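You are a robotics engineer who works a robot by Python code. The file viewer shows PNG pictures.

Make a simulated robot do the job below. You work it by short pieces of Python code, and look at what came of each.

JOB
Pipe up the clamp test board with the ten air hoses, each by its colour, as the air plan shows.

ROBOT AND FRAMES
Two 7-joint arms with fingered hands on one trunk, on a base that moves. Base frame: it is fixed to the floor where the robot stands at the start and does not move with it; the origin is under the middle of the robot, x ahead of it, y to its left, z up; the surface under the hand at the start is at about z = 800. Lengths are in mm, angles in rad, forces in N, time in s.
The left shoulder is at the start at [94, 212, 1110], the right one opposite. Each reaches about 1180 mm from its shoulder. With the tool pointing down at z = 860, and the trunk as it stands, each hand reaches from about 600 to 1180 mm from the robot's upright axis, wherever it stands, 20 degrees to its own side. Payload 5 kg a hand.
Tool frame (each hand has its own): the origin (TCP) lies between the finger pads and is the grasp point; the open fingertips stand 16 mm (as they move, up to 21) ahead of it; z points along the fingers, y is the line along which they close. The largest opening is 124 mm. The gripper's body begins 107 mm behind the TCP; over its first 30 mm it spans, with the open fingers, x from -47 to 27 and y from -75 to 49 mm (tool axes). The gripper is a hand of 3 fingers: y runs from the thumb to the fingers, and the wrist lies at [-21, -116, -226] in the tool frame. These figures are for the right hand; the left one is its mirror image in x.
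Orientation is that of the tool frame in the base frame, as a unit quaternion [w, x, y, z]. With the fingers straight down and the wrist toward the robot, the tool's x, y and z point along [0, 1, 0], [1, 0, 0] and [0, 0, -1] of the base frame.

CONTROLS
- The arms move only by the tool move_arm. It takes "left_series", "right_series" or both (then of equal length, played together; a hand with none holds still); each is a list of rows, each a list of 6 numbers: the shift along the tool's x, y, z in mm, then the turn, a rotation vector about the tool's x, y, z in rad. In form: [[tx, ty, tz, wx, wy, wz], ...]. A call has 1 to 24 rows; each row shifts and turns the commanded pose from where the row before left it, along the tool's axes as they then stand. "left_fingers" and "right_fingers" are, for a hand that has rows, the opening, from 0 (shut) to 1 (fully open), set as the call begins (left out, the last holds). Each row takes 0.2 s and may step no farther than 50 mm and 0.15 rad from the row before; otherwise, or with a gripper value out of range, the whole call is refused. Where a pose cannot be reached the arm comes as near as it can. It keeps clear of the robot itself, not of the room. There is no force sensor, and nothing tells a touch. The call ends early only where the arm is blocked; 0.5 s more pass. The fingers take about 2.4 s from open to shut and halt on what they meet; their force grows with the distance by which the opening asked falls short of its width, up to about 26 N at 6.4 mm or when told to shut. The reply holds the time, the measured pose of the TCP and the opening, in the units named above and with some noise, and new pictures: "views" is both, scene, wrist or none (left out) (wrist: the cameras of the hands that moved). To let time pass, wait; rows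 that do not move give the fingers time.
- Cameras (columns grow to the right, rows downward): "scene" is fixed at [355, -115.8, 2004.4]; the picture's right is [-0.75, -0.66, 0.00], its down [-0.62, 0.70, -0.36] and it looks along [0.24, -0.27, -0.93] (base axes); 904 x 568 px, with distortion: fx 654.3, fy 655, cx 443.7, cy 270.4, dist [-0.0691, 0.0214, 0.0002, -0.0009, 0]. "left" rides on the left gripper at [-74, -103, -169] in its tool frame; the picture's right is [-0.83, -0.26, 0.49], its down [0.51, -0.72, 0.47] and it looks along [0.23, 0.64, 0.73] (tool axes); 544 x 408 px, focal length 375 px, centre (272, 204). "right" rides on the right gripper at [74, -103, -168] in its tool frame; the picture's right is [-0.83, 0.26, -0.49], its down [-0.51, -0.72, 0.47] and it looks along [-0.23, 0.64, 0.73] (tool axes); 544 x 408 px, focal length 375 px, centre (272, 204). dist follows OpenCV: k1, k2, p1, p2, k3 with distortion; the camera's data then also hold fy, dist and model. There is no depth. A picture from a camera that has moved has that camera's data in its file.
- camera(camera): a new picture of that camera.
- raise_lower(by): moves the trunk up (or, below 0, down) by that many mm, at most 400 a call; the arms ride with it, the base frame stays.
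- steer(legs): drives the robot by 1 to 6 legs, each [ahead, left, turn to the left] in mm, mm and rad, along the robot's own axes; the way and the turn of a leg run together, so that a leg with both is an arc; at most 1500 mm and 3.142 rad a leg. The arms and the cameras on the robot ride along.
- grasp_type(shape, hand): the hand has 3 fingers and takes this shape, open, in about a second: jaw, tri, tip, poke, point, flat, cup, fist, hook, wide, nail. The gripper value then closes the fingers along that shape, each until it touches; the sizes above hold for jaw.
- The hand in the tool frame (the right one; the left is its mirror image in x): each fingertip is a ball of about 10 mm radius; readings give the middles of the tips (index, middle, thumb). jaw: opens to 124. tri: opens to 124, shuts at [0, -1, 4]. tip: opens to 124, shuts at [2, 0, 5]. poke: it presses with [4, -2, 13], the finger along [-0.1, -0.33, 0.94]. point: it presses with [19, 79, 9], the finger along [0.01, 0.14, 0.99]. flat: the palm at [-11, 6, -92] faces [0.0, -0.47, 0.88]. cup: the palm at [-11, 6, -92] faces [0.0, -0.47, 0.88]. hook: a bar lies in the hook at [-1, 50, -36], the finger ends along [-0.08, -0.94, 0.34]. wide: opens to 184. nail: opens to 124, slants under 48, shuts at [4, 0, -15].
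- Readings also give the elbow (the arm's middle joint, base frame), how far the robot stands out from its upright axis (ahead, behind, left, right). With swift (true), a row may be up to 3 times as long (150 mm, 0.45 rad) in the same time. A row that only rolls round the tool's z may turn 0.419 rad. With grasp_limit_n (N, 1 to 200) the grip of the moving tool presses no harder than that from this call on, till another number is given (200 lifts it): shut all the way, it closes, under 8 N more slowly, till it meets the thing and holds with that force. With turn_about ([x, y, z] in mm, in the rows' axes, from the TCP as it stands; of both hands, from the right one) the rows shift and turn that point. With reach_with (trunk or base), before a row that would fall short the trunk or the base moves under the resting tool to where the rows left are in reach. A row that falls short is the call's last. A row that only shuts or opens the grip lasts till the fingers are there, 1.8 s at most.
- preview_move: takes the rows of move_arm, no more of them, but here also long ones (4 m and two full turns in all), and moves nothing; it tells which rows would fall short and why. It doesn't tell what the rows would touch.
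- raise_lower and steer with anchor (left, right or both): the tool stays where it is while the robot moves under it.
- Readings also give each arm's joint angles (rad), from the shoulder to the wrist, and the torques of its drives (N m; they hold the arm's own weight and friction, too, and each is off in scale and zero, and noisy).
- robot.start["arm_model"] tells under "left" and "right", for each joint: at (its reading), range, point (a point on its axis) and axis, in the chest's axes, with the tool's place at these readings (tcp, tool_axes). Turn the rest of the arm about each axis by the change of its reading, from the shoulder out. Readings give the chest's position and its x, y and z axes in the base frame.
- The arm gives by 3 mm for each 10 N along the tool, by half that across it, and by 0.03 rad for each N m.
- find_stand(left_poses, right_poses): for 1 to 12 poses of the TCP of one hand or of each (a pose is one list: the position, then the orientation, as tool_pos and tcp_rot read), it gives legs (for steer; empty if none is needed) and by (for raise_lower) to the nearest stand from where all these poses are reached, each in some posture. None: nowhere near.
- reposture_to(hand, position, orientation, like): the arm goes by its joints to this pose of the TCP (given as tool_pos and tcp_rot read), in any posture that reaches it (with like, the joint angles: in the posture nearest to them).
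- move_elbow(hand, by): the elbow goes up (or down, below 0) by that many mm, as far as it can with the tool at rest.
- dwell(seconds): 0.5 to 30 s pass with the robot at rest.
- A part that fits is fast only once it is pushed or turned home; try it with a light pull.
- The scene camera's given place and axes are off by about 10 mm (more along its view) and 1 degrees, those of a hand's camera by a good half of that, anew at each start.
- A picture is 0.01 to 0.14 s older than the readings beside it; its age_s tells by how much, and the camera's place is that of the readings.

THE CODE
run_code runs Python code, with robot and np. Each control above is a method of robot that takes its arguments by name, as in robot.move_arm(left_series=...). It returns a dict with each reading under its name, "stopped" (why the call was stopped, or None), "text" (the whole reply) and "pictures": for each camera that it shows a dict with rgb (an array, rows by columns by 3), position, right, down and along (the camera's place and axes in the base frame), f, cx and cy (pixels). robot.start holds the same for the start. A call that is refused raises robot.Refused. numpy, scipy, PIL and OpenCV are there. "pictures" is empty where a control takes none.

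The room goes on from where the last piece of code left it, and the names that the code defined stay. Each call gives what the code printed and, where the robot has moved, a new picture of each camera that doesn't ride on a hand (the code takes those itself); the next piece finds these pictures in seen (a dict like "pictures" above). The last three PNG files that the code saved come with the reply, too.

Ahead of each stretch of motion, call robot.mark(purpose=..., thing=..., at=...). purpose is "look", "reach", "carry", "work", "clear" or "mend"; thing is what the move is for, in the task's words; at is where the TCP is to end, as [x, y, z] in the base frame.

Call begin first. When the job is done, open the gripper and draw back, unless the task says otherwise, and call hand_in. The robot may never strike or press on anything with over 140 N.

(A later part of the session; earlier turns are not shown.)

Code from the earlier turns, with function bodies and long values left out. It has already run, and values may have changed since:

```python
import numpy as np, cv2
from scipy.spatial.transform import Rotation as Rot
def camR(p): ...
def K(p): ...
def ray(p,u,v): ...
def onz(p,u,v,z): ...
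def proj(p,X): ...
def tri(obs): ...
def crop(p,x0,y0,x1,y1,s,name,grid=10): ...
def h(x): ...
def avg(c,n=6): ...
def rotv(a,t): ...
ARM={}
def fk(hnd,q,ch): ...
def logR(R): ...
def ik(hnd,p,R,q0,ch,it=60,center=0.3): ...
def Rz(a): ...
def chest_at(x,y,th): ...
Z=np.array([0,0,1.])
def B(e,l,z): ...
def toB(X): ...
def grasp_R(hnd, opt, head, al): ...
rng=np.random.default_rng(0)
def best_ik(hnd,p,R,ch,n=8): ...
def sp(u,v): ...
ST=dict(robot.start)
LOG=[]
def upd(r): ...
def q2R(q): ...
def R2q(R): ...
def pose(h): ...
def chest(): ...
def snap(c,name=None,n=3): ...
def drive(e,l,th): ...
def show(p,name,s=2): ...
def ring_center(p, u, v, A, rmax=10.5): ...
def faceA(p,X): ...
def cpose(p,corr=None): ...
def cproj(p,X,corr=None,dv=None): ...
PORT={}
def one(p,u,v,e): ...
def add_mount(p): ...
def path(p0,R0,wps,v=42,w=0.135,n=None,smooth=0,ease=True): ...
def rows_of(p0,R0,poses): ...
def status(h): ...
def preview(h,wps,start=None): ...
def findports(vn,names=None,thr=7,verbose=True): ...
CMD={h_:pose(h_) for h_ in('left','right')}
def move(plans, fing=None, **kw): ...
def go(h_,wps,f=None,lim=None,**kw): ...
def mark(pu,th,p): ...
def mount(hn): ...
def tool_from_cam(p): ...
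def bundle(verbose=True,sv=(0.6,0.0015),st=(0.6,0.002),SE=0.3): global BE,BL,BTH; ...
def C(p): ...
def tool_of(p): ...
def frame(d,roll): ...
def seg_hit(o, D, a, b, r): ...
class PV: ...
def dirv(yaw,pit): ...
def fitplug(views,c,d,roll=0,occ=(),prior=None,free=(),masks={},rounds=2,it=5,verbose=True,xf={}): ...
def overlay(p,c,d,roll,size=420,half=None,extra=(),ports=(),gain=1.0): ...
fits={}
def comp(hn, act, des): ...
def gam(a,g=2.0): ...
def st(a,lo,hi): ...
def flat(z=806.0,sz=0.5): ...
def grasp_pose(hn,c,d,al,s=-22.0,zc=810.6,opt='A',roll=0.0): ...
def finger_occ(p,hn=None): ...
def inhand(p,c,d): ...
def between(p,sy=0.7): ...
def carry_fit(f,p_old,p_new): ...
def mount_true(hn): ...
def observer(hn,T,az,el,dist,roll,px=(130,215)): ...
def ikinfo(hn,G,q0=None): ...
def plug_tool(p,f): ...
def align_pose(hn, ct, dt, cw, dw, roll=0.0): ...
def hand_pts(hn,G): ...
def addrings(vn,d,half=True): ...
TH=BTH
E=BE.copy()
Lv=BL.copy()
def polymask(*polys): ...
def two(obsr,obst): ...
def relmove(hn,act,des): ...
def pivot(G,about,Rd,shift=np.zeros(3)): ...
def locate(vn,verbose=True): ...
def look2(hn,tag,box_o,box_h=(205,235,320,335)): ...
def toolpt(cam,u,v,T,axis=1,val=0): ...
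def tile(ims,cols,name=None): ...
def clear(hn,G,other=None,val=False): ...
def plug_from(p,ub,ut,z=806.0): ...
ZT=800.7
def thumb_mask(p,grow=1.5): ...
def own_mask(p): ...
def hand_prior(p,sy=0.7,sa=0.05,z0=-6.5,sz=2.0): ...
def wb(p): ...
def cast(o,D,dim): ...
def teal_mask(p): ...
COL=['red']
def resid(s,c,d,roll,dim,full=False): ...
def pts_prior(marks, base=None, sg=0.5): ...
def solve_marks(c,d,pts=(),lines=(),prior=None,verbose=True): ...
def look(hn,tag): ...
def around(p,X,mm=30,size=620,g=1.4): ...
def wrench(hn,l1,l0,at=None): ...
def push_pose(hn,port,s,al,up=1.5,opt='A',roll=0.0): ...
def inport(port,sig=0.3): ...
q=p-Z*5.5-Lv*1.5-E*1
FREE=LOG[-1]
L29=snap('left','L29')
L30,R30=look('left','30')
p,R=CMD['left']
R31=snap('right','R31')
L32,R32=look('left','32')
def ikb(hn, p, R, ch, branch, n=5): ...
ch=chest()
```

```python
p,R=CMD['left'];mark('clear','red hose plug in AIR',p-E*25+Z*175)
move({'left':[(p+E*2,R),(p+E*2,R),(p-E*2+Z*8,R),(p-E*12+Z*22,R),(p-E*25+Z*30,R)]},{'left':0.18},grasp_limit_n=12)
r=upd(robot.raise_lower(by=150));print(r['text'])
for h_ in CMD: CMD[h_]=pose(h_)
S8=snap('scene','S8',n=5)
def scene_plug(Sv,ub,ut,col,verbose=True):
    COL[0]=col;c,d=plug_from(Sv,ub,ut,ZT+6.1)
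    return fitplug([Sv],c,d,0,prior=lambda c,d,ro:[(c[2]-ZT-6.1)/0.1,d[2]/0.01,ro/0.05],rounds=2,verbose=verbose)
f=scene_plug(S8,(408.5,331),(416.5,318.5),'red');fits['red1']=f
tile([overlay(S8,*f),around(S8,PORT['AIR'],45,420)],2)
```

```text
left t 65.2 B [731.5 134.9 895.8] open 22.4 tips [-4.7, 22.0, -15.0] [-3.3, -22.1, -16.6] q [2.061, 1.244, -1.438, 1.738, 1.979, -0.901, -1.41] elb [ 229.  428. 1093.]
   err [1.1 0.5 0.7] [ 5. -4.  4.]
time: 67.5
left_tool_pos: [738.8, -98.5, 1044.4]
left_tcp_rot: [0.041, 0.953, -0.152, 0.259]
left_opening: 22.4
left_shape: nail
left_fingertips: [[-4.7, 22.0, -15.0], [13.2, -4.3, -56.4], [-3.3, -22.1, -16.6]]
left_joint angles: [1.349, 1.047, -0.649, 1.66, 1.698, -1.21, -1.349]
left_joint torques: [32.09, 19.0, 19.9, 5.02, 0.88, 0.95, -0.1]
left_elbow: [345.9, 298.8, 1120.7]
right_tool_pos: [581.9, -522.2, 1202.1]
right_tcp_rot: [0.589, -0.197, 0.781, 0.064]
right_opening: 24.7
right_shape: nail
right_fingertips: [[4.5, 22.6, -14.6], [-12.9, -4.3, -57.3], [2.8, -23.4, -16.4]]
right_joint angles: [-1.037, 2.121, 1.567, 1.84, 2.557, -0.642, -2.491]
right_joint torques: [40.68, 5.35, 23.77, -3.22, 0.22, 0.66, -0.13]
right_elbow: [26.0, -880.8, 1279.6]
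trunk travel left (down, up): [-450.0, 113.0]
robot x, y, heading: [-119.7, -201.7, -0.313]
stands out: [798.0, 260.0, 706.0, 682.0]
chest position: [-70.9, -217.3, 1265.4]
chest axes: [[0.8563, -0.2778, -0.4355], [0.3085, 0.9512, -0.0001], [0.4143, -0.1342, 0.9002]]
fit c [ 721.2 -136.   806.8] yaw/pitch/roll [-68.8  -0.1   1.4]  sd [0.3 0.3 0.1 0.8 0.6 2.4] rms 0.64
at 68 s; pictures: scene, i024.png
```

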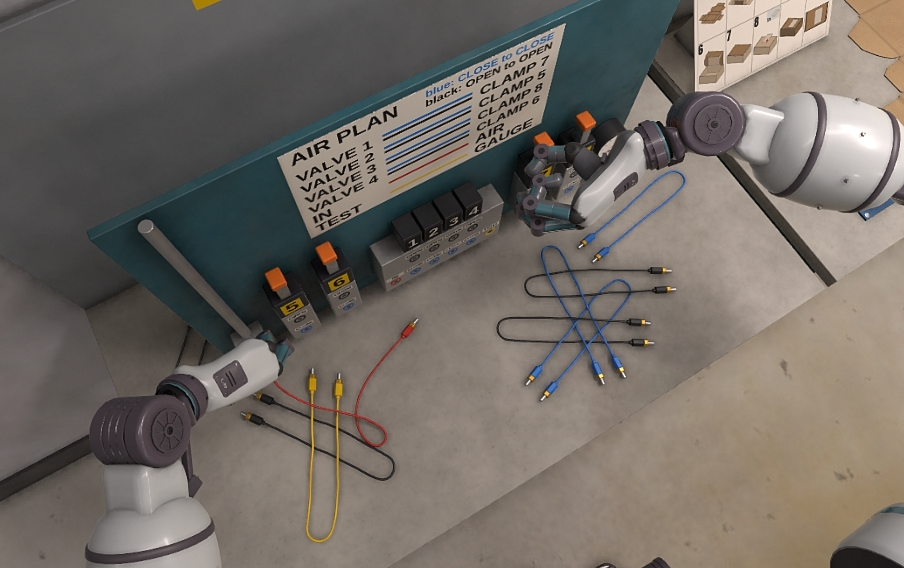

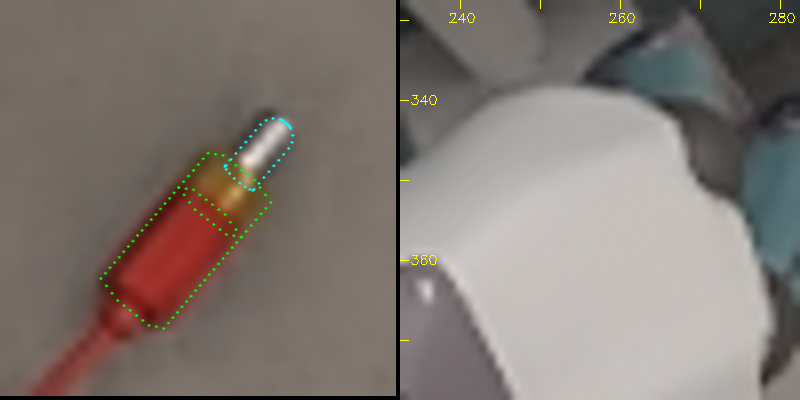

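```python
SG=-22.5
def graspB(hn,f,opt='B',al=0.0,s=None): return grasp_pose(hn,f[0],f[1],al,s=SG if s is None else s,zc=809.0,opt=opt)
CT={('left','B'):np.array([-4+SG,-0.5,-10.3]),('right','B'):np.array([4-SG,-0.5,-10.3]),('left','A'):np.array([-4-SG,-0.5,-10.3]),('right','A'):np.array([4+SG,-0.5,-10.3])}
def nominal(hn,opt): ct=CT[(hn,opt)];return ct,np.array([np.sign(ct[0]),0,0])
def at_port(hn,port,gap,pit=6,roll=0,opt='B',inh=None):
    ct,dt=inh or nominal(hn,opt);d=dirv(TH,np.radians(pit))
    return align_pose2(hn,opt,ct,dt,PORT[port]-E*(gap-12.7)-d*12.7 if gap>=12.7 else PORT[port]-d*gap,d,np.radians(roll))
def align_pose2(hn,opt,ct,dt,cw,dw,roll=0.0):
    a=np.array([0,1.,0]);a=a-dt*(a@dt);a/=np.linalg.norm(a);Ft=np.stack([dt,a,np.cross(dt,a)],1)
    b=np.cross(Z,dw);b/=np.linalg.norm(b);b=b*(1 if hn=='right' else -1)*(1 if opt=='A' else -1);up=np.cross(dw,np.cross(Z,dw));up/=np.linalg.norm(up)
    b=b*np.cos(roll)+up*np.sin(roll);R=np.stack([dw,b,np.cross(dw,b)],1)@Ft.T
    return cw-R@ct,R
def track(hn,poses,q0):
    q=np.array(q0,float);ch=chest();worst=9;emax=0
    for p,R in poses:
        q,err,mg,pts=ik(hn,p,R,q,ch,it=25);worst=min(worst,mg);emax=max(emax,err)
    return q,worst,emax
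G=graspB('left',fits['red1']);GI=at_port('left','IN',20);GS=at_port('left','IN',0)
print(toB(G[0]),clear('left',G),'|',clear('left',GI),'|',clear('left',GS))
for br in(1,-1):
    for g_ in(G,GS):
        o=ikb('left',*g_,chest(),br);print(br,None if o is None else(round(o[0],2),o[1],toB(o[2][3]).round()))
print(preview('left',[(G[0]+Z*80-E*40,G[1]),G,GI,GS])['text'][:600])
T=PORT['IN']-E*12
for px,roll in(((130,215),-30),((130,215),-60),((110,290),-30),((110,290),-60)):
    GR=observer('right',T,58,12,500,roll,px);print(px,roll,toB(GR[0]).round(),clear('right',GR,GS),'|',clear('right',GR,G),ikinfo('right',GR))
```

```text
[ 712.08 -111.06  793.2 ] board 18.0(#3,box1) table -2(#0) | board 16.9(#19,box0) table 67(#10) | board -3.1(#19,box0) table 68(#10)
1 (np.float64(0.4), array([ 1.86,  0.63, -1.88,  1.78, -2.47,  1.29, -1.34]), array([ 417.,  238., 1182.]))
1 (np.float64(0.33), array([ 2.07,  0.27, -2.03,  1.36, -1.8 ,  1.68, -0.42]), array([ 488.,   79., 1263.]))
-1 (np.float64(0.58), array([ 1.59,  0.66, -1.51,  1.78,  0.54, -1.42,  1.6 ]), array([ 382.,  248., 1090.]))
-1 (np.float64(0.2), array([ 1.95,  0.31, -1.83,  1.36,  1.17, -1.81,  2.68]), array([ 482.,   97., 1213.]))
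every row is in reach
left fingertips at the last pose, as now bent (base frame): [[690.0, -349.0, 879.0], [661.0, -367.0, 919.0], [675.0, -390.0, 880.0]]
(130, 215) -30 [ 630. -377. 1020.] board 151.9(#11,box10) table 160(#19) hands 104 | board 151.9(#11,box10) table 160(#19) hands 115 err 459.9 mg 0.00 q [-1.15  1.73  1.83  2.33  2.86 -0.21 -3.  ] elbow [ 128. -907. 1263.] wrist [ 419. -582. 1341.]
(130, 215) -60 [ 594. -357. 1010.] board 187.5(#11,box10) table 154(#4) hands 123 | board 187.5(#11,box10) table 154(#4) hands 118 err 378.2 mg 0.00 q [-1.15  1.76  1.73  2.33  2.83 -0.24 -3.  ] elbow [ 143. -904. 1259.] wrist [ 426. -566. 1303.]
(110, 290) -30 [ 595. -357. 1008.] board 178.4(#11,box10) table 161(#19) hands 122 | board 178.4(#11,box10) table 161(#19) hands 123 err 163.7 mg 0.00 q [-1.15  1.86  1.5   2.13  2.86 -0.42 -3.  ] elbow [ 191. -888. 1249.] wrist [ 506. -579. 1210.]
(110, 290) -60 [ 566. -346.  979.] board 209.1(#11,box10) table 128(#2) hands 144 | board 209.1(#11,box10) table 128(#2) hands 128 err 229.4 mg 0.00 q [-1.15  1.84  1.49  2.23  2.51 -0.32 -3.  ] elbow [ 180. -892. 1249.] wrist [ 470. -559. 1210.]
at 68 s; pictures: scene
```

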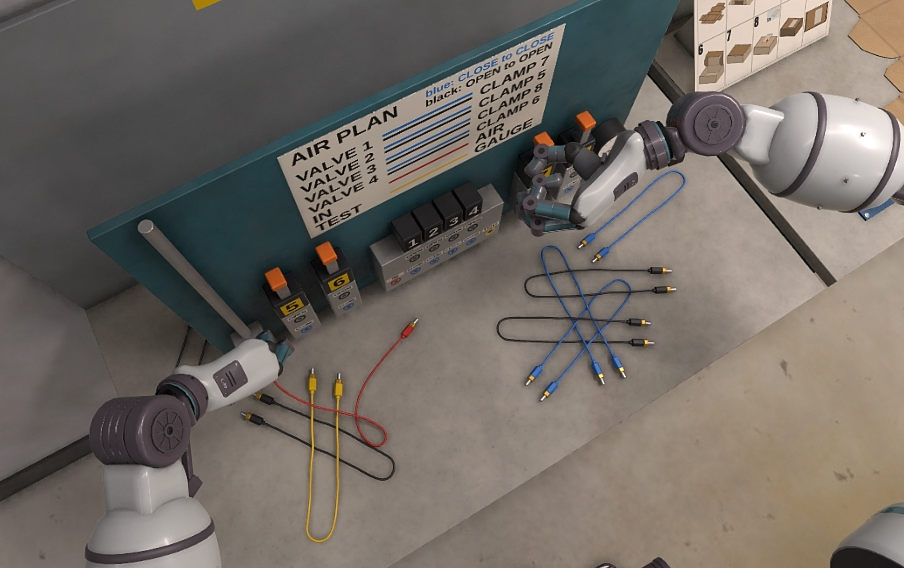

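```python
def ikall(hn,G,n=30):
    lo,hi=ARM[hn]['rng'].T;out=[];ch=chest()
    for i in range(n):
        q0=rng.uniform(lo,hi);q0[0]=rng.uniform(0.8,2.3);q0[1]=rng.uniform(0.2,1.3);q0[2]=rng.uniform(-2,0)
        q,err,mg,pts=ik(hn,*G,q0,ch)
        if err<2 and q[0]>0.3 and pts[3][2]>960: out.append((mg,q,pts))
    return sorted(out,key=lambda t:-t[0])
def jlin(hn,q0,q1,n=16):
    ch=chest();P_=[fk(hn,q0+(q1-q0)*t,ch) for t in np.linspace(0,1,n)];a,b=P_[0][0],P_[-1][0];u=(b-a)/max(1e-6,np.linalg.norm(b-a))
    dev=max(np.linalg.norm((p[0]-a)-u*np.clip((p[0]-a)@u,0,np.linalg.norm(b-a))) for p in P_)
    return f'dev {dev:.0f} minclear {min(clear(hn,(p[0],p[1]),val=True) for p in P_):.0f} minz {min((lambda X,r:(X[:,2]-r).min())(*hand_pts(hn,p[:2])) for p in P_):.0f}'
GR=observer('right',T,58,12,510,-30,(120,250));print(toB(GR[0]),clear('right',GR,GS))
qn=np.array(ST['right_joint angles'])
for o in ikall('right',GR)[:8]: print(round(o[0],2),o[1],toB(o[2][3]).round(),jlin('right',qn,o[1]))
p,R=CMD['right']
for w in(B(600,-560,1180),B(560,-700,1200)):
    print(preview('right',[(w,R),GR])['text'][:300]);print(track('right',path(p,R,[(w,R)]),qn))
print(preview('right',[GR])['text'][:400])
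```

```text
[ 608.22 -374.69 1017.3 ] board 169.3(#11,box10) table 163(#19) hands 120
0.41 [ 0.97  1.17 -0.74  2.1  -0.8   0.5   0.38] [ 146. -871. 1089.] dev 385 minclear 64 minz 963
0.41 [ 0.79  1.06 -0.5   2.1  -1.01  0.61  0.55] [ 132. -850. 1035.] dev 394 minclear 61 minz 963
0.41 [ 0.85  1.11 -0.59  2.1  -0.93  0.56  0.49] [ 137. -860. 1057.] dev 389 minclear 62 minz 963
0.41 [ 1.04  1.2  -0.84  2.1  -0.72  0.47  0.32] [ 150. -876. 1106.] dev 384 minclear 66 minz 963
0.41 [ 1.33  1.26 -1.18  2.1  -0.45  0.4   0.08] [ 165. -885. 1153.] dev 388 minclear 70 minz 963
0.41 [ 1.5   1.28 -1.38  2.1  -0.29  0.38 -0.06] [ 173. -887. 1176.] dev 392 minclear 73 minz 963
0.41 [ 1.51  1.28 -1.39  2.1  -0.28  0.38 -0.07] [ 174. -887. 1178.] dev 393 minclear 73 minz 963
0.41 [ 1.59  1.28 -1.48  2.1  -0.2   0.37 -0.14] [ 177. -888. 1188.] dev 395 minclear 74 minz 963
right hand would fall short: row 2 (row 2: joint 1, 5, 7 at its end (1 is at the shoulder); short by 109.0 mm and 0.087 rad; another posture of the arm reaches the last pose; with reach_with the robot looks for a place from which the rows are in reach)
right fingertips at the last pose, as now bent 
(array([-0.57,  1.65,  1.05,  1.9 ,  2.79, -0.99, -2.83]), np.float64(0.06793861793079614), np.float64(0.2894307344150272))
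right hand would fall short: row 2 (row 2: joint 5, 7 at its end (1 is at the shoulder); short by 189.0 mm and 0.105 rad; another posture of the arm reaches the last pose; with reach_with the robot looks for a place from which the rows are in reach)
right fingertips at the last pose, as now bent (ba
(array([ 0.77,  0.98,  0.39,  1.72,  2.21, -1.71, -2.35]), np.float64(0.06480133735314375), np.float64(0.2820218563771456))
right hand would fall short: row 1 (row 1: joint 1, 5, 7 at its end (1 is at the shoulder); short by 74.0 mm and 0.07 rad; another posture of the arm reaches the last pose; with reach_with the robot looks for a place from which the rows are in reach)
right fingertips at the last pose, as now bent (base frame): [[440.0, -526.0, 1015.0], [408.0, -559.0, 1041.0], [451.0, -569.0, 1021.0]]
at 68 s; pictures: scene
```

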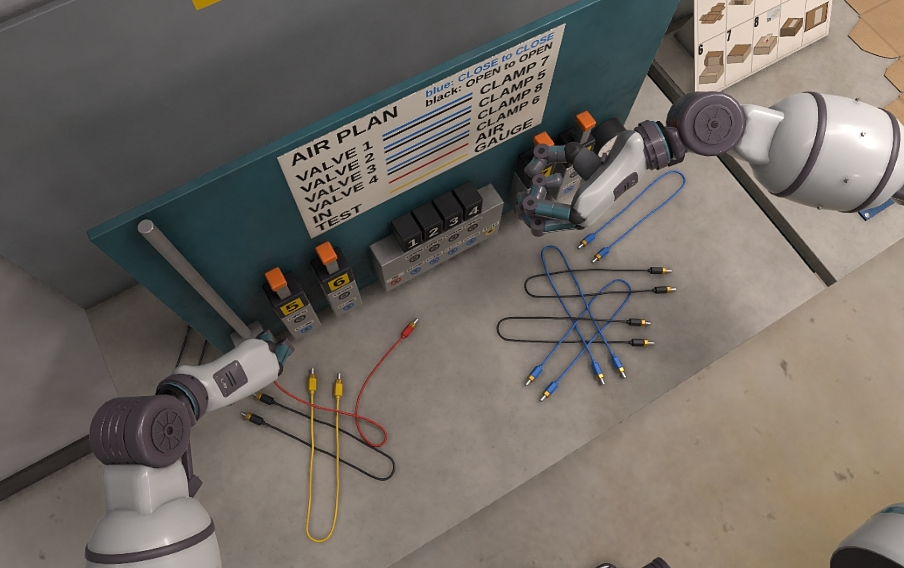

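```python
for roll in(-10,10,25):
  for px in((120,250),(100,330)):
    GR=observer('right',T,58,14,510,roll,px);o=[x for x in ikall('right',GR,14) if x[1][5]<0]
    print(roll,px,toB(GR[0]).round(),clear('right',GR,GS),(round(o[0][0],2),o[0][1]) if o else None)
    for w in(B(560,-700,1150),B(500,-720,1080)):
        print('    ',preview('right',[(w,GR[1]),GR])['text'][:110].split('\n')[0])
```

```text
-10 (120, 250) [ 634. -385. 1029.] board 146.7(#11,box10) table 179(#19) hands 98 (np.float64(0.16), array([ 2.4 ,  1.14, -2.41,  2.03, -2.46, -0.49,  2.62]))
     right hand would fall short: row 1 (row 1: joint 1, 5 at its end (1 is at the shoulder); short by 118.0 mm and
     right hand would fall short: row 1 (row 1: joint 1, 5 at its end (1 is at the shoulder); short by 168.0 mm and
-10 (100, 330) [ 597. -364. 1028.] board 174.8(#11,box10) table 179(#19) hands 118 None
     right hand would fall short: row 1, 2 (row 1: joint 1, 5 at its end (1 is at the shoulder); short by 130.0 mm 
     right hand would fall short: row 1 (row 1: joint 1, 5 at its end (1 is at the shoulder); short by 180.0 mm and
10 (120, 250) [ 656. -400. 1021.] board 129.5(#11,box10) table 178(#19) hands 90 (np.float64(0.0), array([ 1.88,  1.23, -1.78,  1.95, -2.86, -0.45, -2.99]))
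     right hand would fall short: row 1 (row 1: joint 1, 5 at its end (1 is at the shoulder); short by 163.0 mm and
     right hand would fall short: row 1 (row 1: joint 1, 5 at its end (1 is at the shoulder); short by 226.0 mm and
10 (100, 330) [ 622. -378. 1034.] board 154.7(#11,box10) table 177(#19) hands 102 (np.float64(0.07), array([ 2.41,  1.08, -2.46,  1.94, -2.48, -0.75,  2.93]))
     right hand would fall short: row 1, 2 (row 1: joint 1, 5 at its end (1 is at the shoulder); short by 198.0 mm 
     right hand would fall short: row 1 (row 1: joint 1, 5 at its end (1 is at the shoulder); short by 250.0 mm and
25 (120, 250) [ 669. -412. 1010.] board 118.7(#10,box10) table 177(#19) hands 86 (np.float64(0.1), array([ 1.85,  1.22, -1.77,  1.9 , -2.77, -0.47, -2.83]))
     right hand would fall short: row 1, 2 (row 1: joint 1, 5 at its end (1 is at the shoulder); short by 187.0 mm 
     right hand would fall short: row 1 (row 1: joint 1, 5 at its end (1 is at the shoulder); short by 250.0 mm and
25 (100, 330) [ 641. -390. 1033.] board 141.2(#11,box10) table 176(#19) hands 95 (np.float64(0.06), array([ 1.83,  1.21, -1.75,  1.88, -2.81, -0.66, -2.85]))
     right hand would fall short: row 1, 2 (row 1: joint 1, 5 at its end (1 is at the shoulder); short by 233.0 mm 
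     right hand would fall short: row 1, 2 (row 1: joint 1, 5 at its end (1 is at the shoulder); short by 285.0 mm
at 68 s; pictures: scene
```

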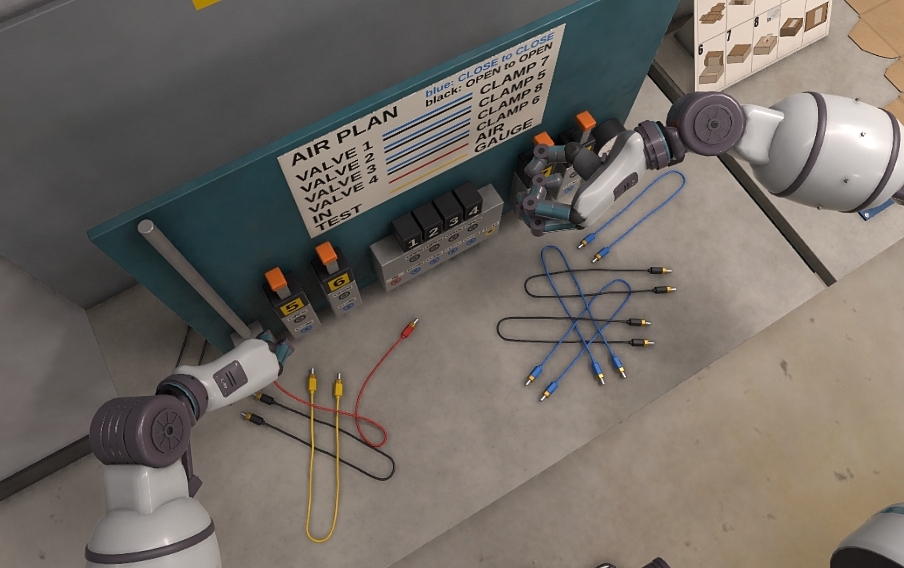

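```python
def observer2(hn,T,az,el,dist,px=(215,60),lean=0):
    best=None
    for roll in range(-180,180,4):
        G_=observer(hn,T,az,el,dist,roll,px)
        side=np.cross(Z,dirv(TH+np.radians(az),0));sc=G_[1][2,2]+abs(G_[1][:,2]@side-np.sin(np.radians(lean)))*1.5
        if best is None or sc<best[0]: best=(sc,G_)
    return best[1]
for px in((215,60),(150,80),(272,50)):
    GR=observer2('right',T,58,15,420,px);o=[x for x in ikall('right',GR,14) if x[1][5]<0]
    print(px,toB(GR[0]).round(),'z',toB(GR[1][:,2]),'y',toB(GR[1][:,1]),clear('right',GR,GS),clear('right',GR,G),(round(o[0][0],2),o[0][1],toB(o[0][2][3]).round()) if o else None)
    Rs=grasp_R('right','B',TH+np.radians(120),0)
    for w in([(B(600,-560,1180),Rs)],[(B(560,-700,1150),Rs)]):
        print('    ',preview('right',w+[GR])['text'][:110].split('\n')[0])
    print('    ',preview('right',[GR])['text'][:110].split('\n')[0])
```

```text
(215, 60) [ 706. -401.  850.] z [ 0.17  0.29 -0.94] y [0.58 0.74 0.34] board 47.5(#5,box10) table 49(#10) hands 116 board 47.5(#5,box10) table 49(#10) hands 151 (np.float64(0.79), array([ 1.18,  0.92, -0.92,  1.72,  1.54, -0.65, -0.48]), array([ 244., -804., 1039.]))
     every row is in reach
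     every row is in reach
     every row is in reach
(150, 80) [ 720. -407.  864.] z [ 0.24  0.37 -0.9 ] y [0.66 0.62 0.43] board 30.1(#5,box10) table 59(#11) hands 119 board 30.1(#5,box10) table 59(#11) hands 168 (np.float64(0.77), array([ 0.94,  0.8 , -0.57,  1.74,  1.38, -0.71, -0.4 ]), array([ 209., -770.,  965.]))
     right hand would fall short: row 2 (row 2: joint 1 at its end (1 is at the shoulder); short by 7.0 mm and 0.01
     right hand would fall short: row 2 (row 2: joint 1, 5 at its end (1 is at the shoulder); short by 7.0 mm and 0
     right hand would fall short: row 1 (row 1: joint 1, 5 at its end (1 is at the shoulder); short by 29.0 mm and 
(272, 50) [ 695. -399.  841.] z [ 0.14  0.21 -0.97] y [0.48 0.84 0.25] board 57.2(#5,box1) table 41(#10) hands 113 board 57.2(#5,box1) table 41(#10) hands 138 (np.float64(0.81), array([ 1.2 ,  0.89, -0.91,  1.71,  1.52, -0.79, -0.59]), array([ 255., -794., 1035.]))
     every row is in reach
     every row is in reach
     every row is in reach
at 68 s; pictures: scene
```

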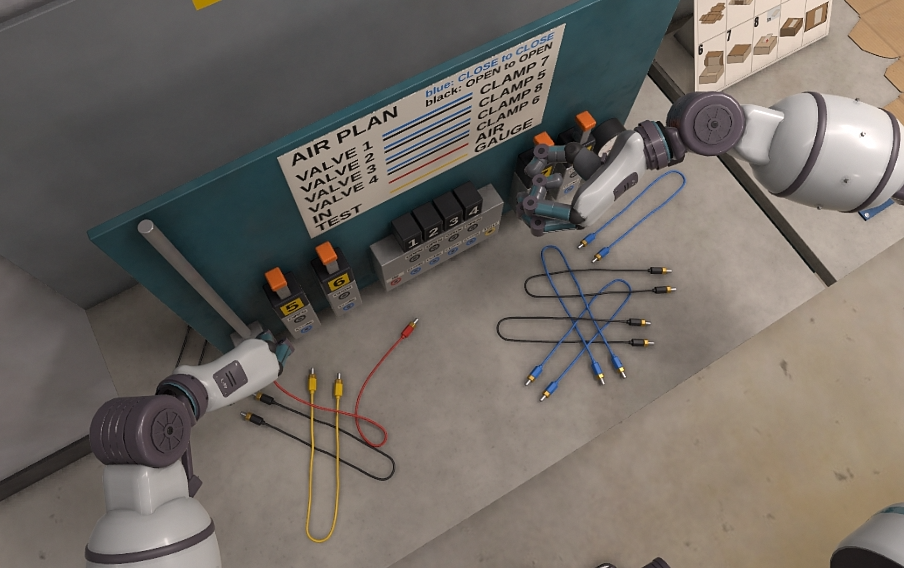

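```python
def slerp(Ra,Rb,t): return Ra@Rot.from_rotvec(logR(Ra.T@Rb)*t).as_matrix()
def check(plans):
    n=max(len(v) for v in plans.values());full={h_:(list(plans[h_])+[plans[h_][-1]]*n)[:n] if h_ in plans else [CMD[h_]]*n for h_ in CMD};o=[]
    for h_ in plans:
        cl=[clear(h_,g_,val=True) for g_ in full[h_]];zz=[(lambda X,r:(X[:,2]-r).min()-ZT)(*hand_pts(h_,g_)) for g_ in full[h_]]
        o.append(f'{h_}: n {len(plans[h_])} board {min(cl):.0f}@{int(np.argmin(cl))} table {min(zz):.0f}@{int(np.argmin(zz))}')
    dd=[]
    for a,b in zip(full['left'],full['right']):
        X,r=hand_pts('left',a);Y,s=hand_pts('right',b);dd.append((np.linalg.norm(X[:,None]-Y[None],axis=2)-r[:,None]-s[None]).min())
    o.append(f'hands {min(dd):.0f}@{int(np.argmin(dd))}')
    ok=True
    for h_ in plans:
        sub=plans[h_][::-1][::int(np.ceil(len(plans[h_])/24))][::-1]
        t=robot.preview_move(**{h_+'_series':rows_of(*CMD[h_],sub)})['text'].split('\n')[0];ok&=t.startswith('every row');o.append(t[:220])
    print(' | '.join(o));return ok
GR=observer2('right',T,58,16,450,(225,58))
p,R=CMD['right'];pr=path(p,R,[(B(590,-620,1110),slerp(R,grasp_R('right','B',TH+np.radians(130),0),0.8)),GR],smooth=3)
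p,R=CMD['left'];pl=path(p,R,[(B(670,0,960),slerp(R,G[1],0.5)),(G[0]+Z*45-E*12,G[1]),(G[0]+Z*22,G[1])],smooth=2)
if check({'left':pl,'right':pr}):
    mark('reach','red hose plug',G[0]);move({'left':pl,'right':pr})
    L33,R33=look('left','33');show(R33,'r.png')
    f=fitplug([L33],*fits['red1'],prior=flat(ZT+6.1,0.2),masks={'left':own_mask(L33)});inhand(L33,*f[:2])
    tile([overlay(L33,*fits['red1'],size=600,gain=1.4),overlay(L33,*f,size=600,gain=1.4)],2)
```

```text
left: n 17 board 16@16 table 20@16 | right: n 21 board 61@20 table 59@20 | hands 167@20 | every row is in reach | every row is in reach
left t 72.8 B [ 709.8 -111.1  815.1] open 23.1 tips [-4.7, 22.0, -15.0] [-3.3, -22.1, -16.6] q [1.091, 0.461, -0.789, 1.801, 0.195, -1.651, 1.103] elb [301. 172. 918.]
   err [-2.3  0.  -0.1] [ 3.  7. -1.]
right t 72.8 B [ 684.3 -422.5  861.1] open 24.6 tips [4.5, 22.6, -14.6] [2.8, -23.4, -16.4] q [-1.131, 2.115, 1.108, 1.761, 2.283, -0.237, -0.855] elb [ 292. -831. 1238.]
   err [-2.7  2.6  0.9] [ 5.  3. -8.]
L33 ['6O', 'IN', '1C', '2C'] dv [ 0.1  0.7  0.8 -0.3 -0.6  0.1] res 0.16
R33 ['IN', '1C', '1O', '2C', '2O', '3C', '3O', '4C', '4O'] dv [-0.2 -0.   0.1 -0.7 -0.9  0.2] res 0.09
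fit c [ 722.2 -135.5  806.8] yaw/pitch/roll [-67.2  -0.5   9.2]  sd [0.1 0.1 0.2 0.3 0.4 1. ] rms 0.68
  tool: c [-27.    2.5   8.8] d [-1.    0.03  0.01] | index [ 20.3  23.6 -21.8] thumb [-23.8  25.4 -24.5]
at 73 s; pictures: scene, r.png, i025.png
```

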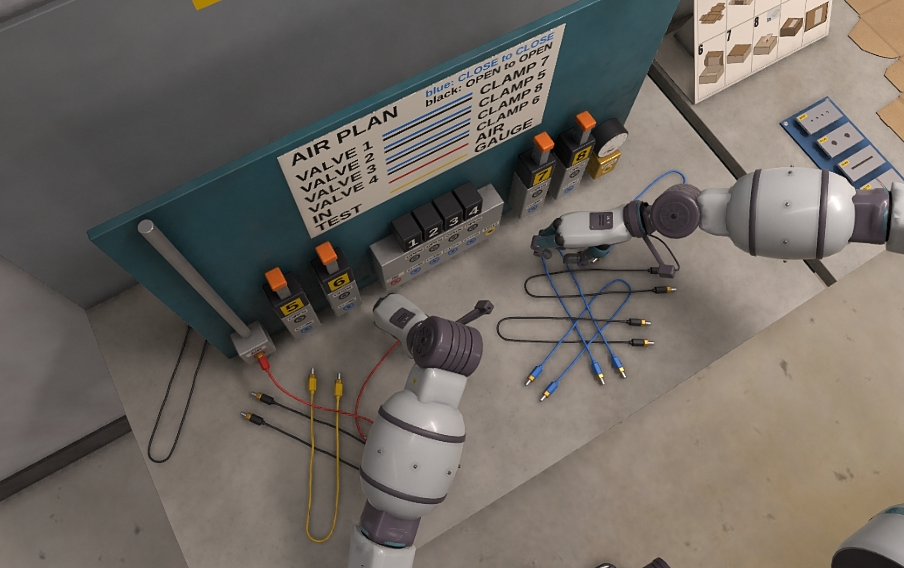

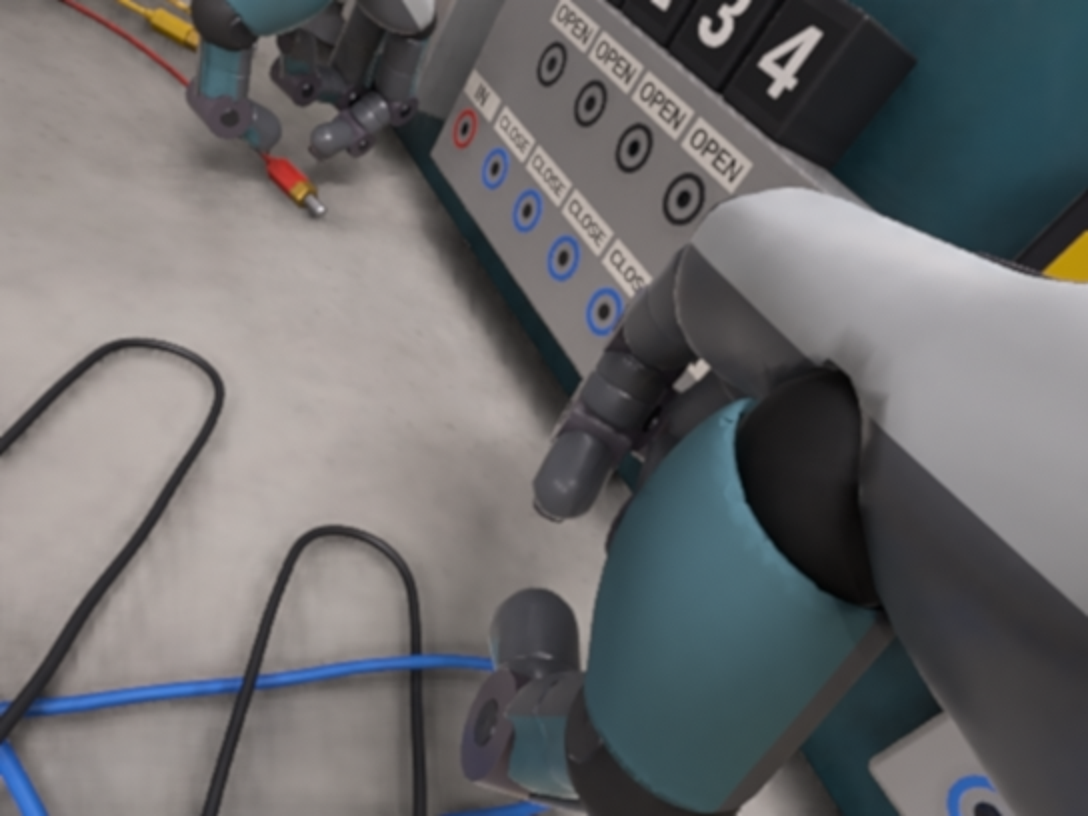

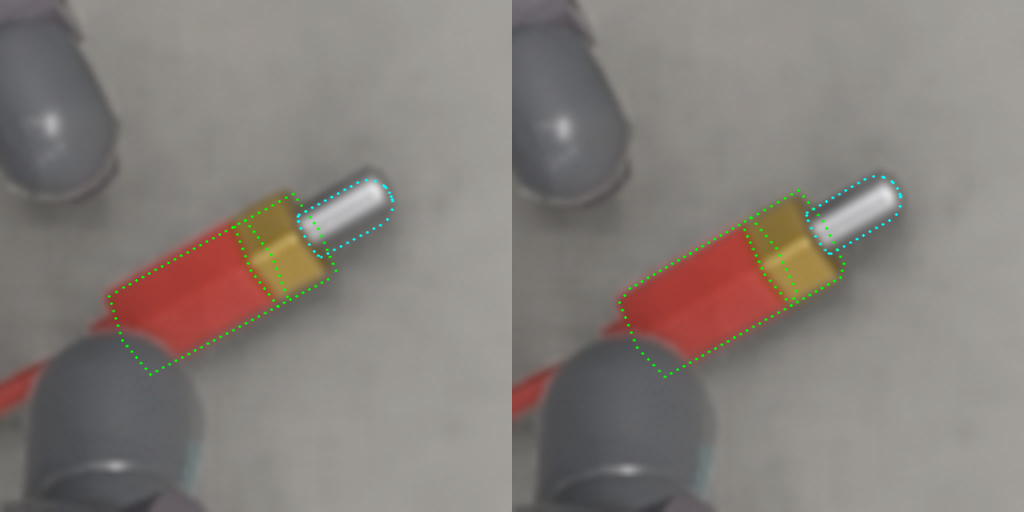

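```python
def do_grasp(hn,view,f,opt='B',lift=26,tag=None,slide=0):
    G_=graspB(hn,f,opt);g=comp(hn,tool_of(view),G_);p0,R0=CMD[hn];l0=LOG[-1];dh=dirv(np.arctan2(f[1][1],f[1][0]),0)
    if slide: go(hn,[(g[0]+Z*9-dh*slide,g[1]),(g[0]+Z*1.8-dh*slide,g[1]),(g[0]+Z*1.5-dh*3,g[1]),g],v=8)
    else: go(hn,[(g[0]+Z*8,g[1]),g],v=10)
    print('  down z',round(ST[hn+'_tool_pos'][2],1),'want',round(G_[0][2],1));wrench(hn,LOG[-1],l0)
    move({hn:[CMD[hn]]},{hn:0},grasp_limit_n=9)
    p,R=CMD[hn]
    if lift: move({hn:[(p,R),(p,R),(p+Z*4,R),(p+Z*11,R),(p+Z*19,R),(p+Z*lift,R)]})
fits['red1']=f
do_grasp('left',L33,f)
L34,R34=look('left','34')
def fit_held(p,opt,others=(),init=None,**kw):
    tp,tR=tool_of(p);ct,dt=init or nominal(p['cam'],opt)
    f=fitplug([p]+list(others),tp+tR@ct,tR@dt,0.35,prior=hand_prior(p,sy=1.0,sa=0.15,z0=-10,sz=1.5),masks={p['cam']:own_mask(p)},rounds=3,**kw);inhand(p,*f[:2]);return f
f=fit_held(L34,'B',[R34],occ=[(a,b,r+1) for a,b,r in finger_occ(L34)][:0])
tile([overlay(L34,*f,size=600,gain=1.4),overlay(R34,*f,size=600,gain=1.2)],2)
```

```text
left t 74.1 B [ 711.9 -110.9  795. ] open 23.4 tips [-4.9, 21.1, -15.1] [-3.3, -23.1, -17.0] q [1.068, 0.45, -0.796, 1.773, 0.152, -1.627, 1.134] elb [291. 170. 913.]
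   err [-2.3 -0.2  2.4] [4. 0. 0.]
  down z 795.0 want 793.2
hand pushes with [-0.6 -0.9 -3. ] res [ 1.1  0.  -1.6 -0.2 -0.3  0.7 -1.6] | full [-2.8  1.5 -2.5] [-0.6  -0.25 -0.17]
left t 75.2 B [ 711.6 -111.2  794.5] open 11.1 tips [-5.4, 13.2, -14.2] [-2.9, -17.5, -17.0] q [1.068, 0.449, -0.796, 1.773, 0.154, -1.627, 1.134] elb [291. 170. 913.]
   err [-2.6 -0.5  1.9] [6. 1. 3.]
left t 76.8 B [ 713.  -110.9  818.7] open 4.7 tips [-6.3, 12.1, -13.9] [-2.5, -15.2, -15.9] q [1.087, 0.447, -0.78, 1.799, 0.169, -1.67, 1.117] elb [302. 170. 918.]
   err [-1.3 -0.3  0.1] [8. 1. 3.]
L34 ['6O', 'IN', '1C', '2C'] dv [ 1.1 -0.3  0.2 -2.9 -0.2 -0.8] res 0.15
R34 ['IN', '1C', '1O', '2C', '2O', '3C', '3O', '4C', '4O'] dv [-0.2 -0.1  0.  -0.7 -0.7  0.1] res 0.1
fit c [ 720.4 -136.7  826.2] yaw/pitch/roll [-72.1  -2.3   5.2]  sd [0.1 0.1 0.2 0.3 0.5 1. ] rms 1.04
  tool: c [-26.8  -3.1  -7.3] d [-1.   -0.09  0.04] | index [ 13.3   5.9 -21.9] thumb [-14.2   7.6 -23.5]
at 77 s; pictures: scene, i026.png
```

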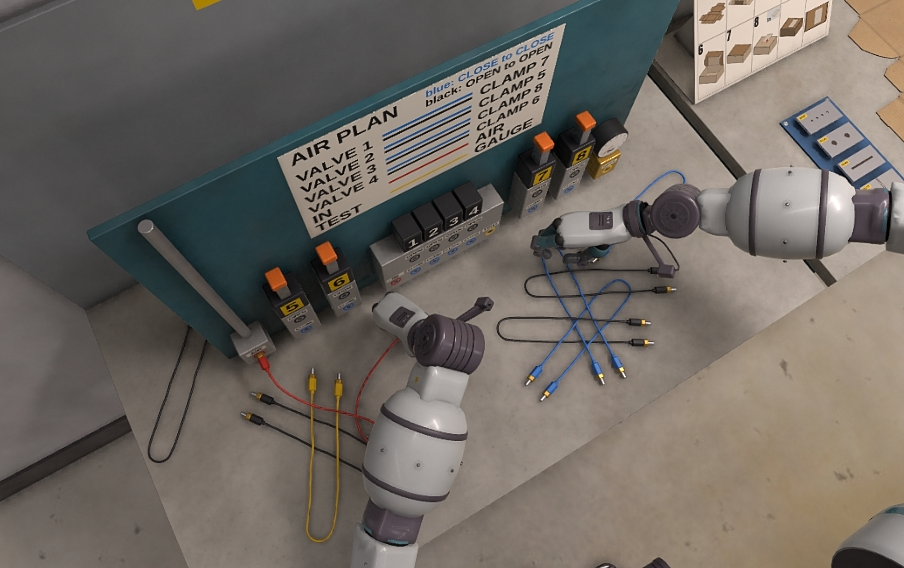

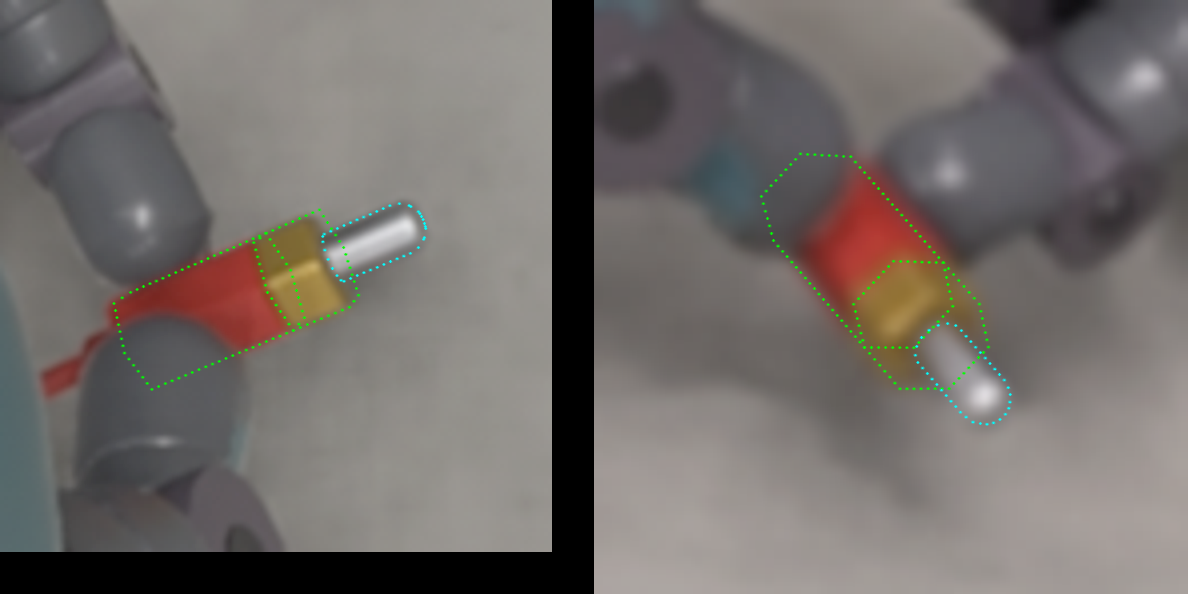

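```python
ZC=809.6
INH=plug_tool(L34,f)
def to_port(hn,port,inh,pit,roll=0,gap=20,opt='B',via=None,lim=15,other=None,v=38):
    GI=at_port(hn,port,gap,pit,roll,opt,inh);GS=at_port(hn,port,0,pit,roll,opt,inh);print('standoff',clear(hn,GI),'| seated',clear(hn,GS))
    p,R=CMD[hn];off=OFF[hn];g=(GI[0]-off,GI[1])
    wps=(via or [])+[(g[0]-E*22,g[1]),g];pl=path(p,R,wps,v=v,smooth=2);plans={hn:pl}
    if other: plans.update(other)
    if check(plans):
        move(plans,{hn:0},grasp_limit_n=lim);return True
OFF={'left':tool_of(L34)[0]-CMD['left'][0],'right':tool_of(R34)[0]-CMD['right'][0]};print(toB(OFF['left']))
mark('carry','red hose plug to IN',PORT['IN']-E*45)
if to_port('left','IN',INH,5):
    L35,R35=look('left','35');show(L35,'l.png')
    tile([around(L35,PORT['IN']-E*25,40,700),around(R35,PORT['IN']-E*20,40,700,1.2)],2)
```

```text
[-1.4  -0.08  0.34]
standoff board 12.5(#19,box0) table 70(#10) | seated board -7.5(#19,box0) table 71(#10)
left: n 11 board 11@10 table 26@0 | hands 124@9 | every row is in reach
left t 79.6 B [ 742.7 -137.8  864.1] open 4.0 tips [-7.2, 11.8, -13.4] [-2.9, -13.7, -16.1] q [1.061, -0.347, -0.098, 1.41, -0.981, -2.005, 1.525] elb [ 305. -181.  910.]
   err [-1.8  0.5  0. ] [0. 6. 2.]
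R35 ['1O', '2C', '2O', '3C', '3O', '4C', '4O'] dv [-0.2 -0.2  0.  -0.6 -0.7  0.3] res 0.1
at 80 s; pictures: scene, l.png, i027.png
```

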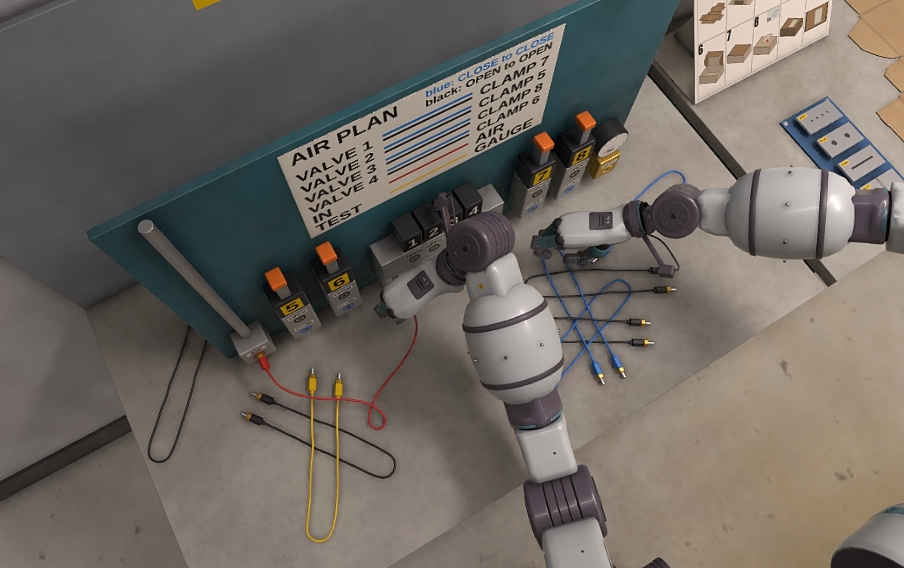

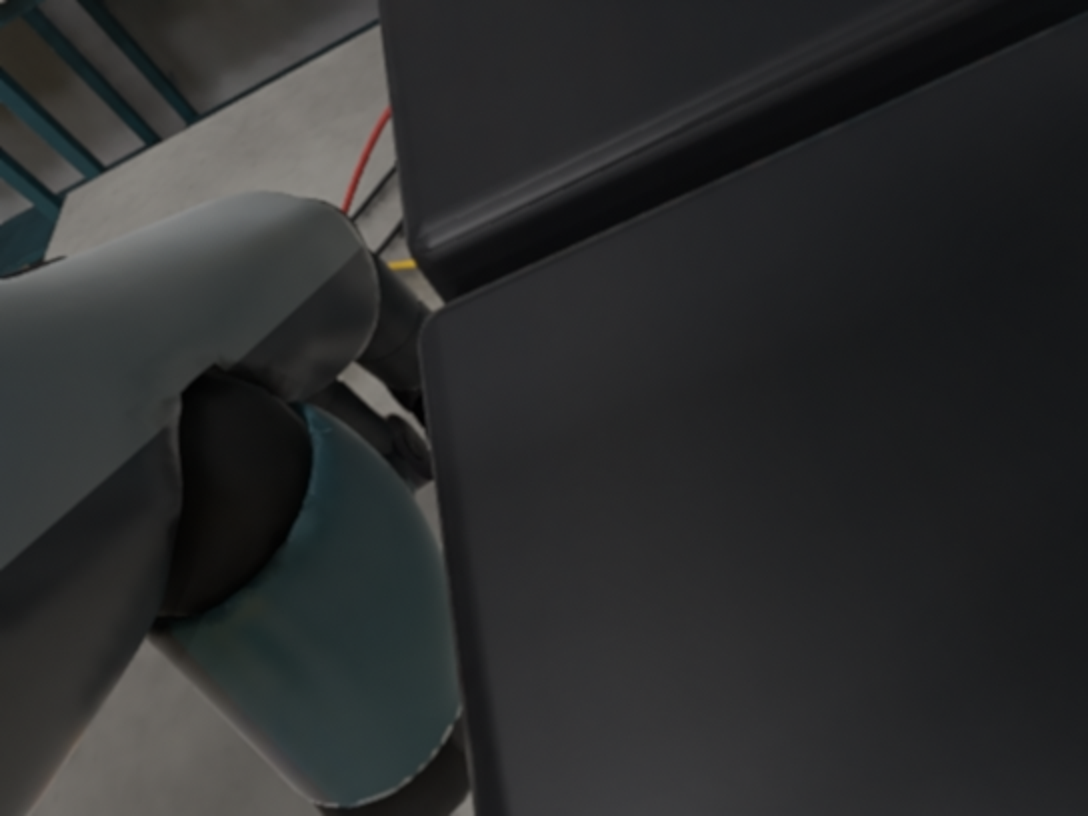

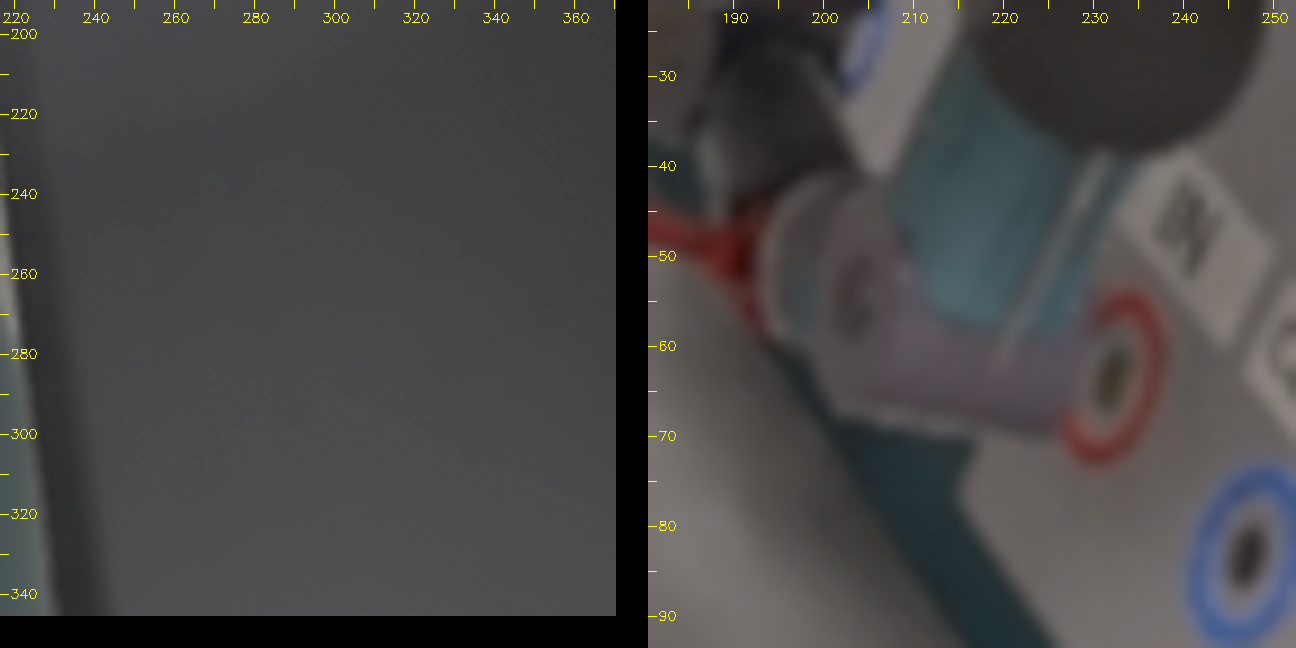

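```python
f35=carry_fit(f,L34,L35);print('tip-port',toB(f35[0]+f35[1]*12.7-PORT['IN']),np.degrees([np.arctan2(f35[1][1],f35[1][0])-TH,np.arcsin(f35[1][2])]))
print(toB(tool_from_cam(L35)[0]),toB(L35['tp']),toB(CMD['left'][0]+OFF['left']))
X=tool_of(L35)[0]+L35['tips']@tool_of(L35)[1].T
tile([overlay(R35,*f35,size=800,half=40,gain=1.4,extra=[f35[0]-f35[1]*35,f35[0]-f35[1]*45,X[0],X[2]],ports=['IN'])],1)
for az,lean in((72,20),(72,35),(72,-20),(72,-35)):
    g_=observer2('right',T,az,16,450,(250,55),lean);print(az,lean,toB(g_[0]).round(),clear('right',g_,CMD['left']),ikinfo('right',g_,[1.2,0.9,-0.9,1.7,1.5,-0.7,-0.5]))
```

```text
tip-port [-8.23  0.39 -0.12] [0.12 4.57]
[ 741.5  -138.28  865.06] [ 742.75 -137.84  864.1 ] [ 743.11 -138.39  864.44]
72 20 [ 711. -430.  838.] board 3.3(#9,box10) table 39(#10) hands 155 err 0.0 mg 0.74 q [ 1.17  0.69 -0.65  1.32  1.78 -1.27 -0.73] elbow [ 294. -725.  989.] wrist [ 724. -620. 1006.]
72 35 [ 679. -420.  835.] board 12.5(#18,box5) table 36(#10) hands 164 err 0.0 mg 0.67 q [ 1.13  0.67 -0.62  1.3   1.84 -1.34 -0.53] elbow [ 284. -721.  975.] wrist [ 717. -626.  980.]
72 -20 [ 791. -438.  895.] board -10.0(#6,box10) table 93(#10) hands 117 err 0.0 mg 1.00 q [ 1.22  0.74 -0.68  1.49  1.59 -1.01 -1.27] elbow [ 294. -746. 1012.] wrist [ 704. -592. 1078.]
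72 -35 [ 806. -434.  925.] board -12.0(#10,box10) table 122(#10) hands 102 err 0.0 mg 0.94 q [ 1.21  0.77 -0.68  1.57  1.55 -0.9  -1.44] elbow [ 285. -757. 1017.] wrist [ 685. -581. 1094.]
at 80 s; pictures: i028.png
```

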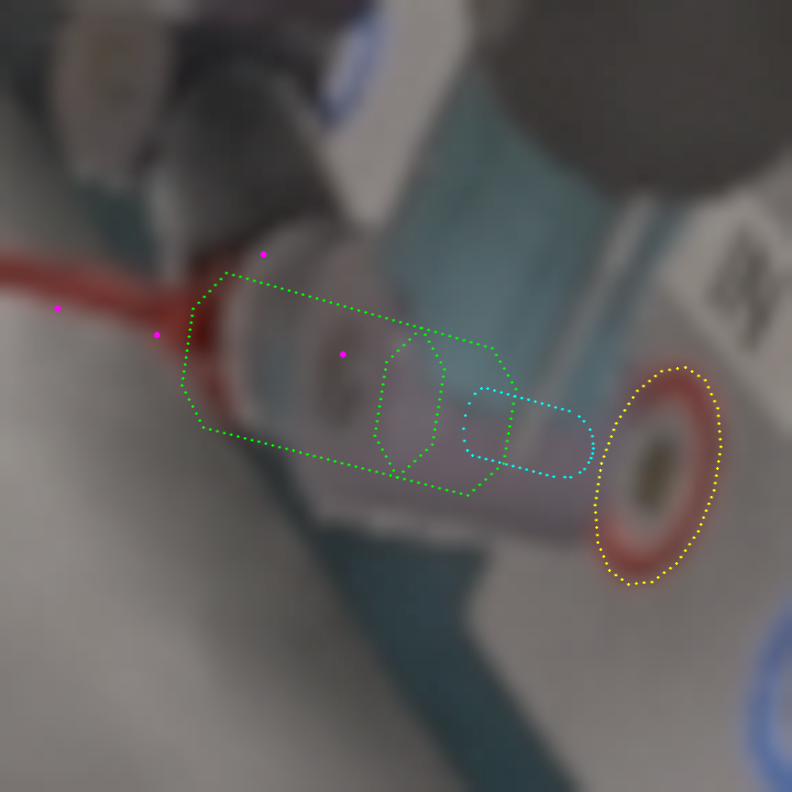

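```python
p,R=CMD['left'];mark('look','red hose plug',p-E*28)
go('left',[(p-E*28,R)],v=20)
L36,R36=look('left','36');show(L36,'l.png')
f=fit_held(L36,'B',init=INH);print('tip-port',toB(f[0]+f[1]*12.7-PORT['IN']))
tile([overlay(L36,*f,size=700,gain=1.4),overlay(R36,*f,size=700,half=40,gain=1.4,extra=[f[0]-f[1]*35,f[0]-f[1]*45])],2)
```

```text
left t 80.4 B [ 713.4 -137.9  864.6] open 3.7 tips [-6.0, 11.5, -13.9] [-3.2, -14.9, -15.5] q [0.998, -0.365, -0.106, 1.508, -1.025, -2.016, 1.482] elb [ 279. -192.  896.]
   err [-3.1  0.4  0.5] [ 4.  3. -2.]
R36 ['IN', '1O', '2C', '2O', '3C', '3O', '4C', '4O'] dv [-0.4 -0.1  0.1 -0.7 -0.8  0.2] res 0.12
fit c [ 739.8 -137.3  873.5] yaw/pitch/roll [3.  1.2 2.9]  sd [0.1 0.5 0.7 0.6 0.9 1.7] rms 0.76
  tool: c [-26.9  -1.7  -5.7] d [-0.99 -0.03  0.1 ] | index [ 12.5   6.  -22.1] thumb [-13.9   7.4 -24.2]
tip-port [-36.38   2.54  -2.4 ]
at 80 s; pictures: scene, l.png, i029.png
```

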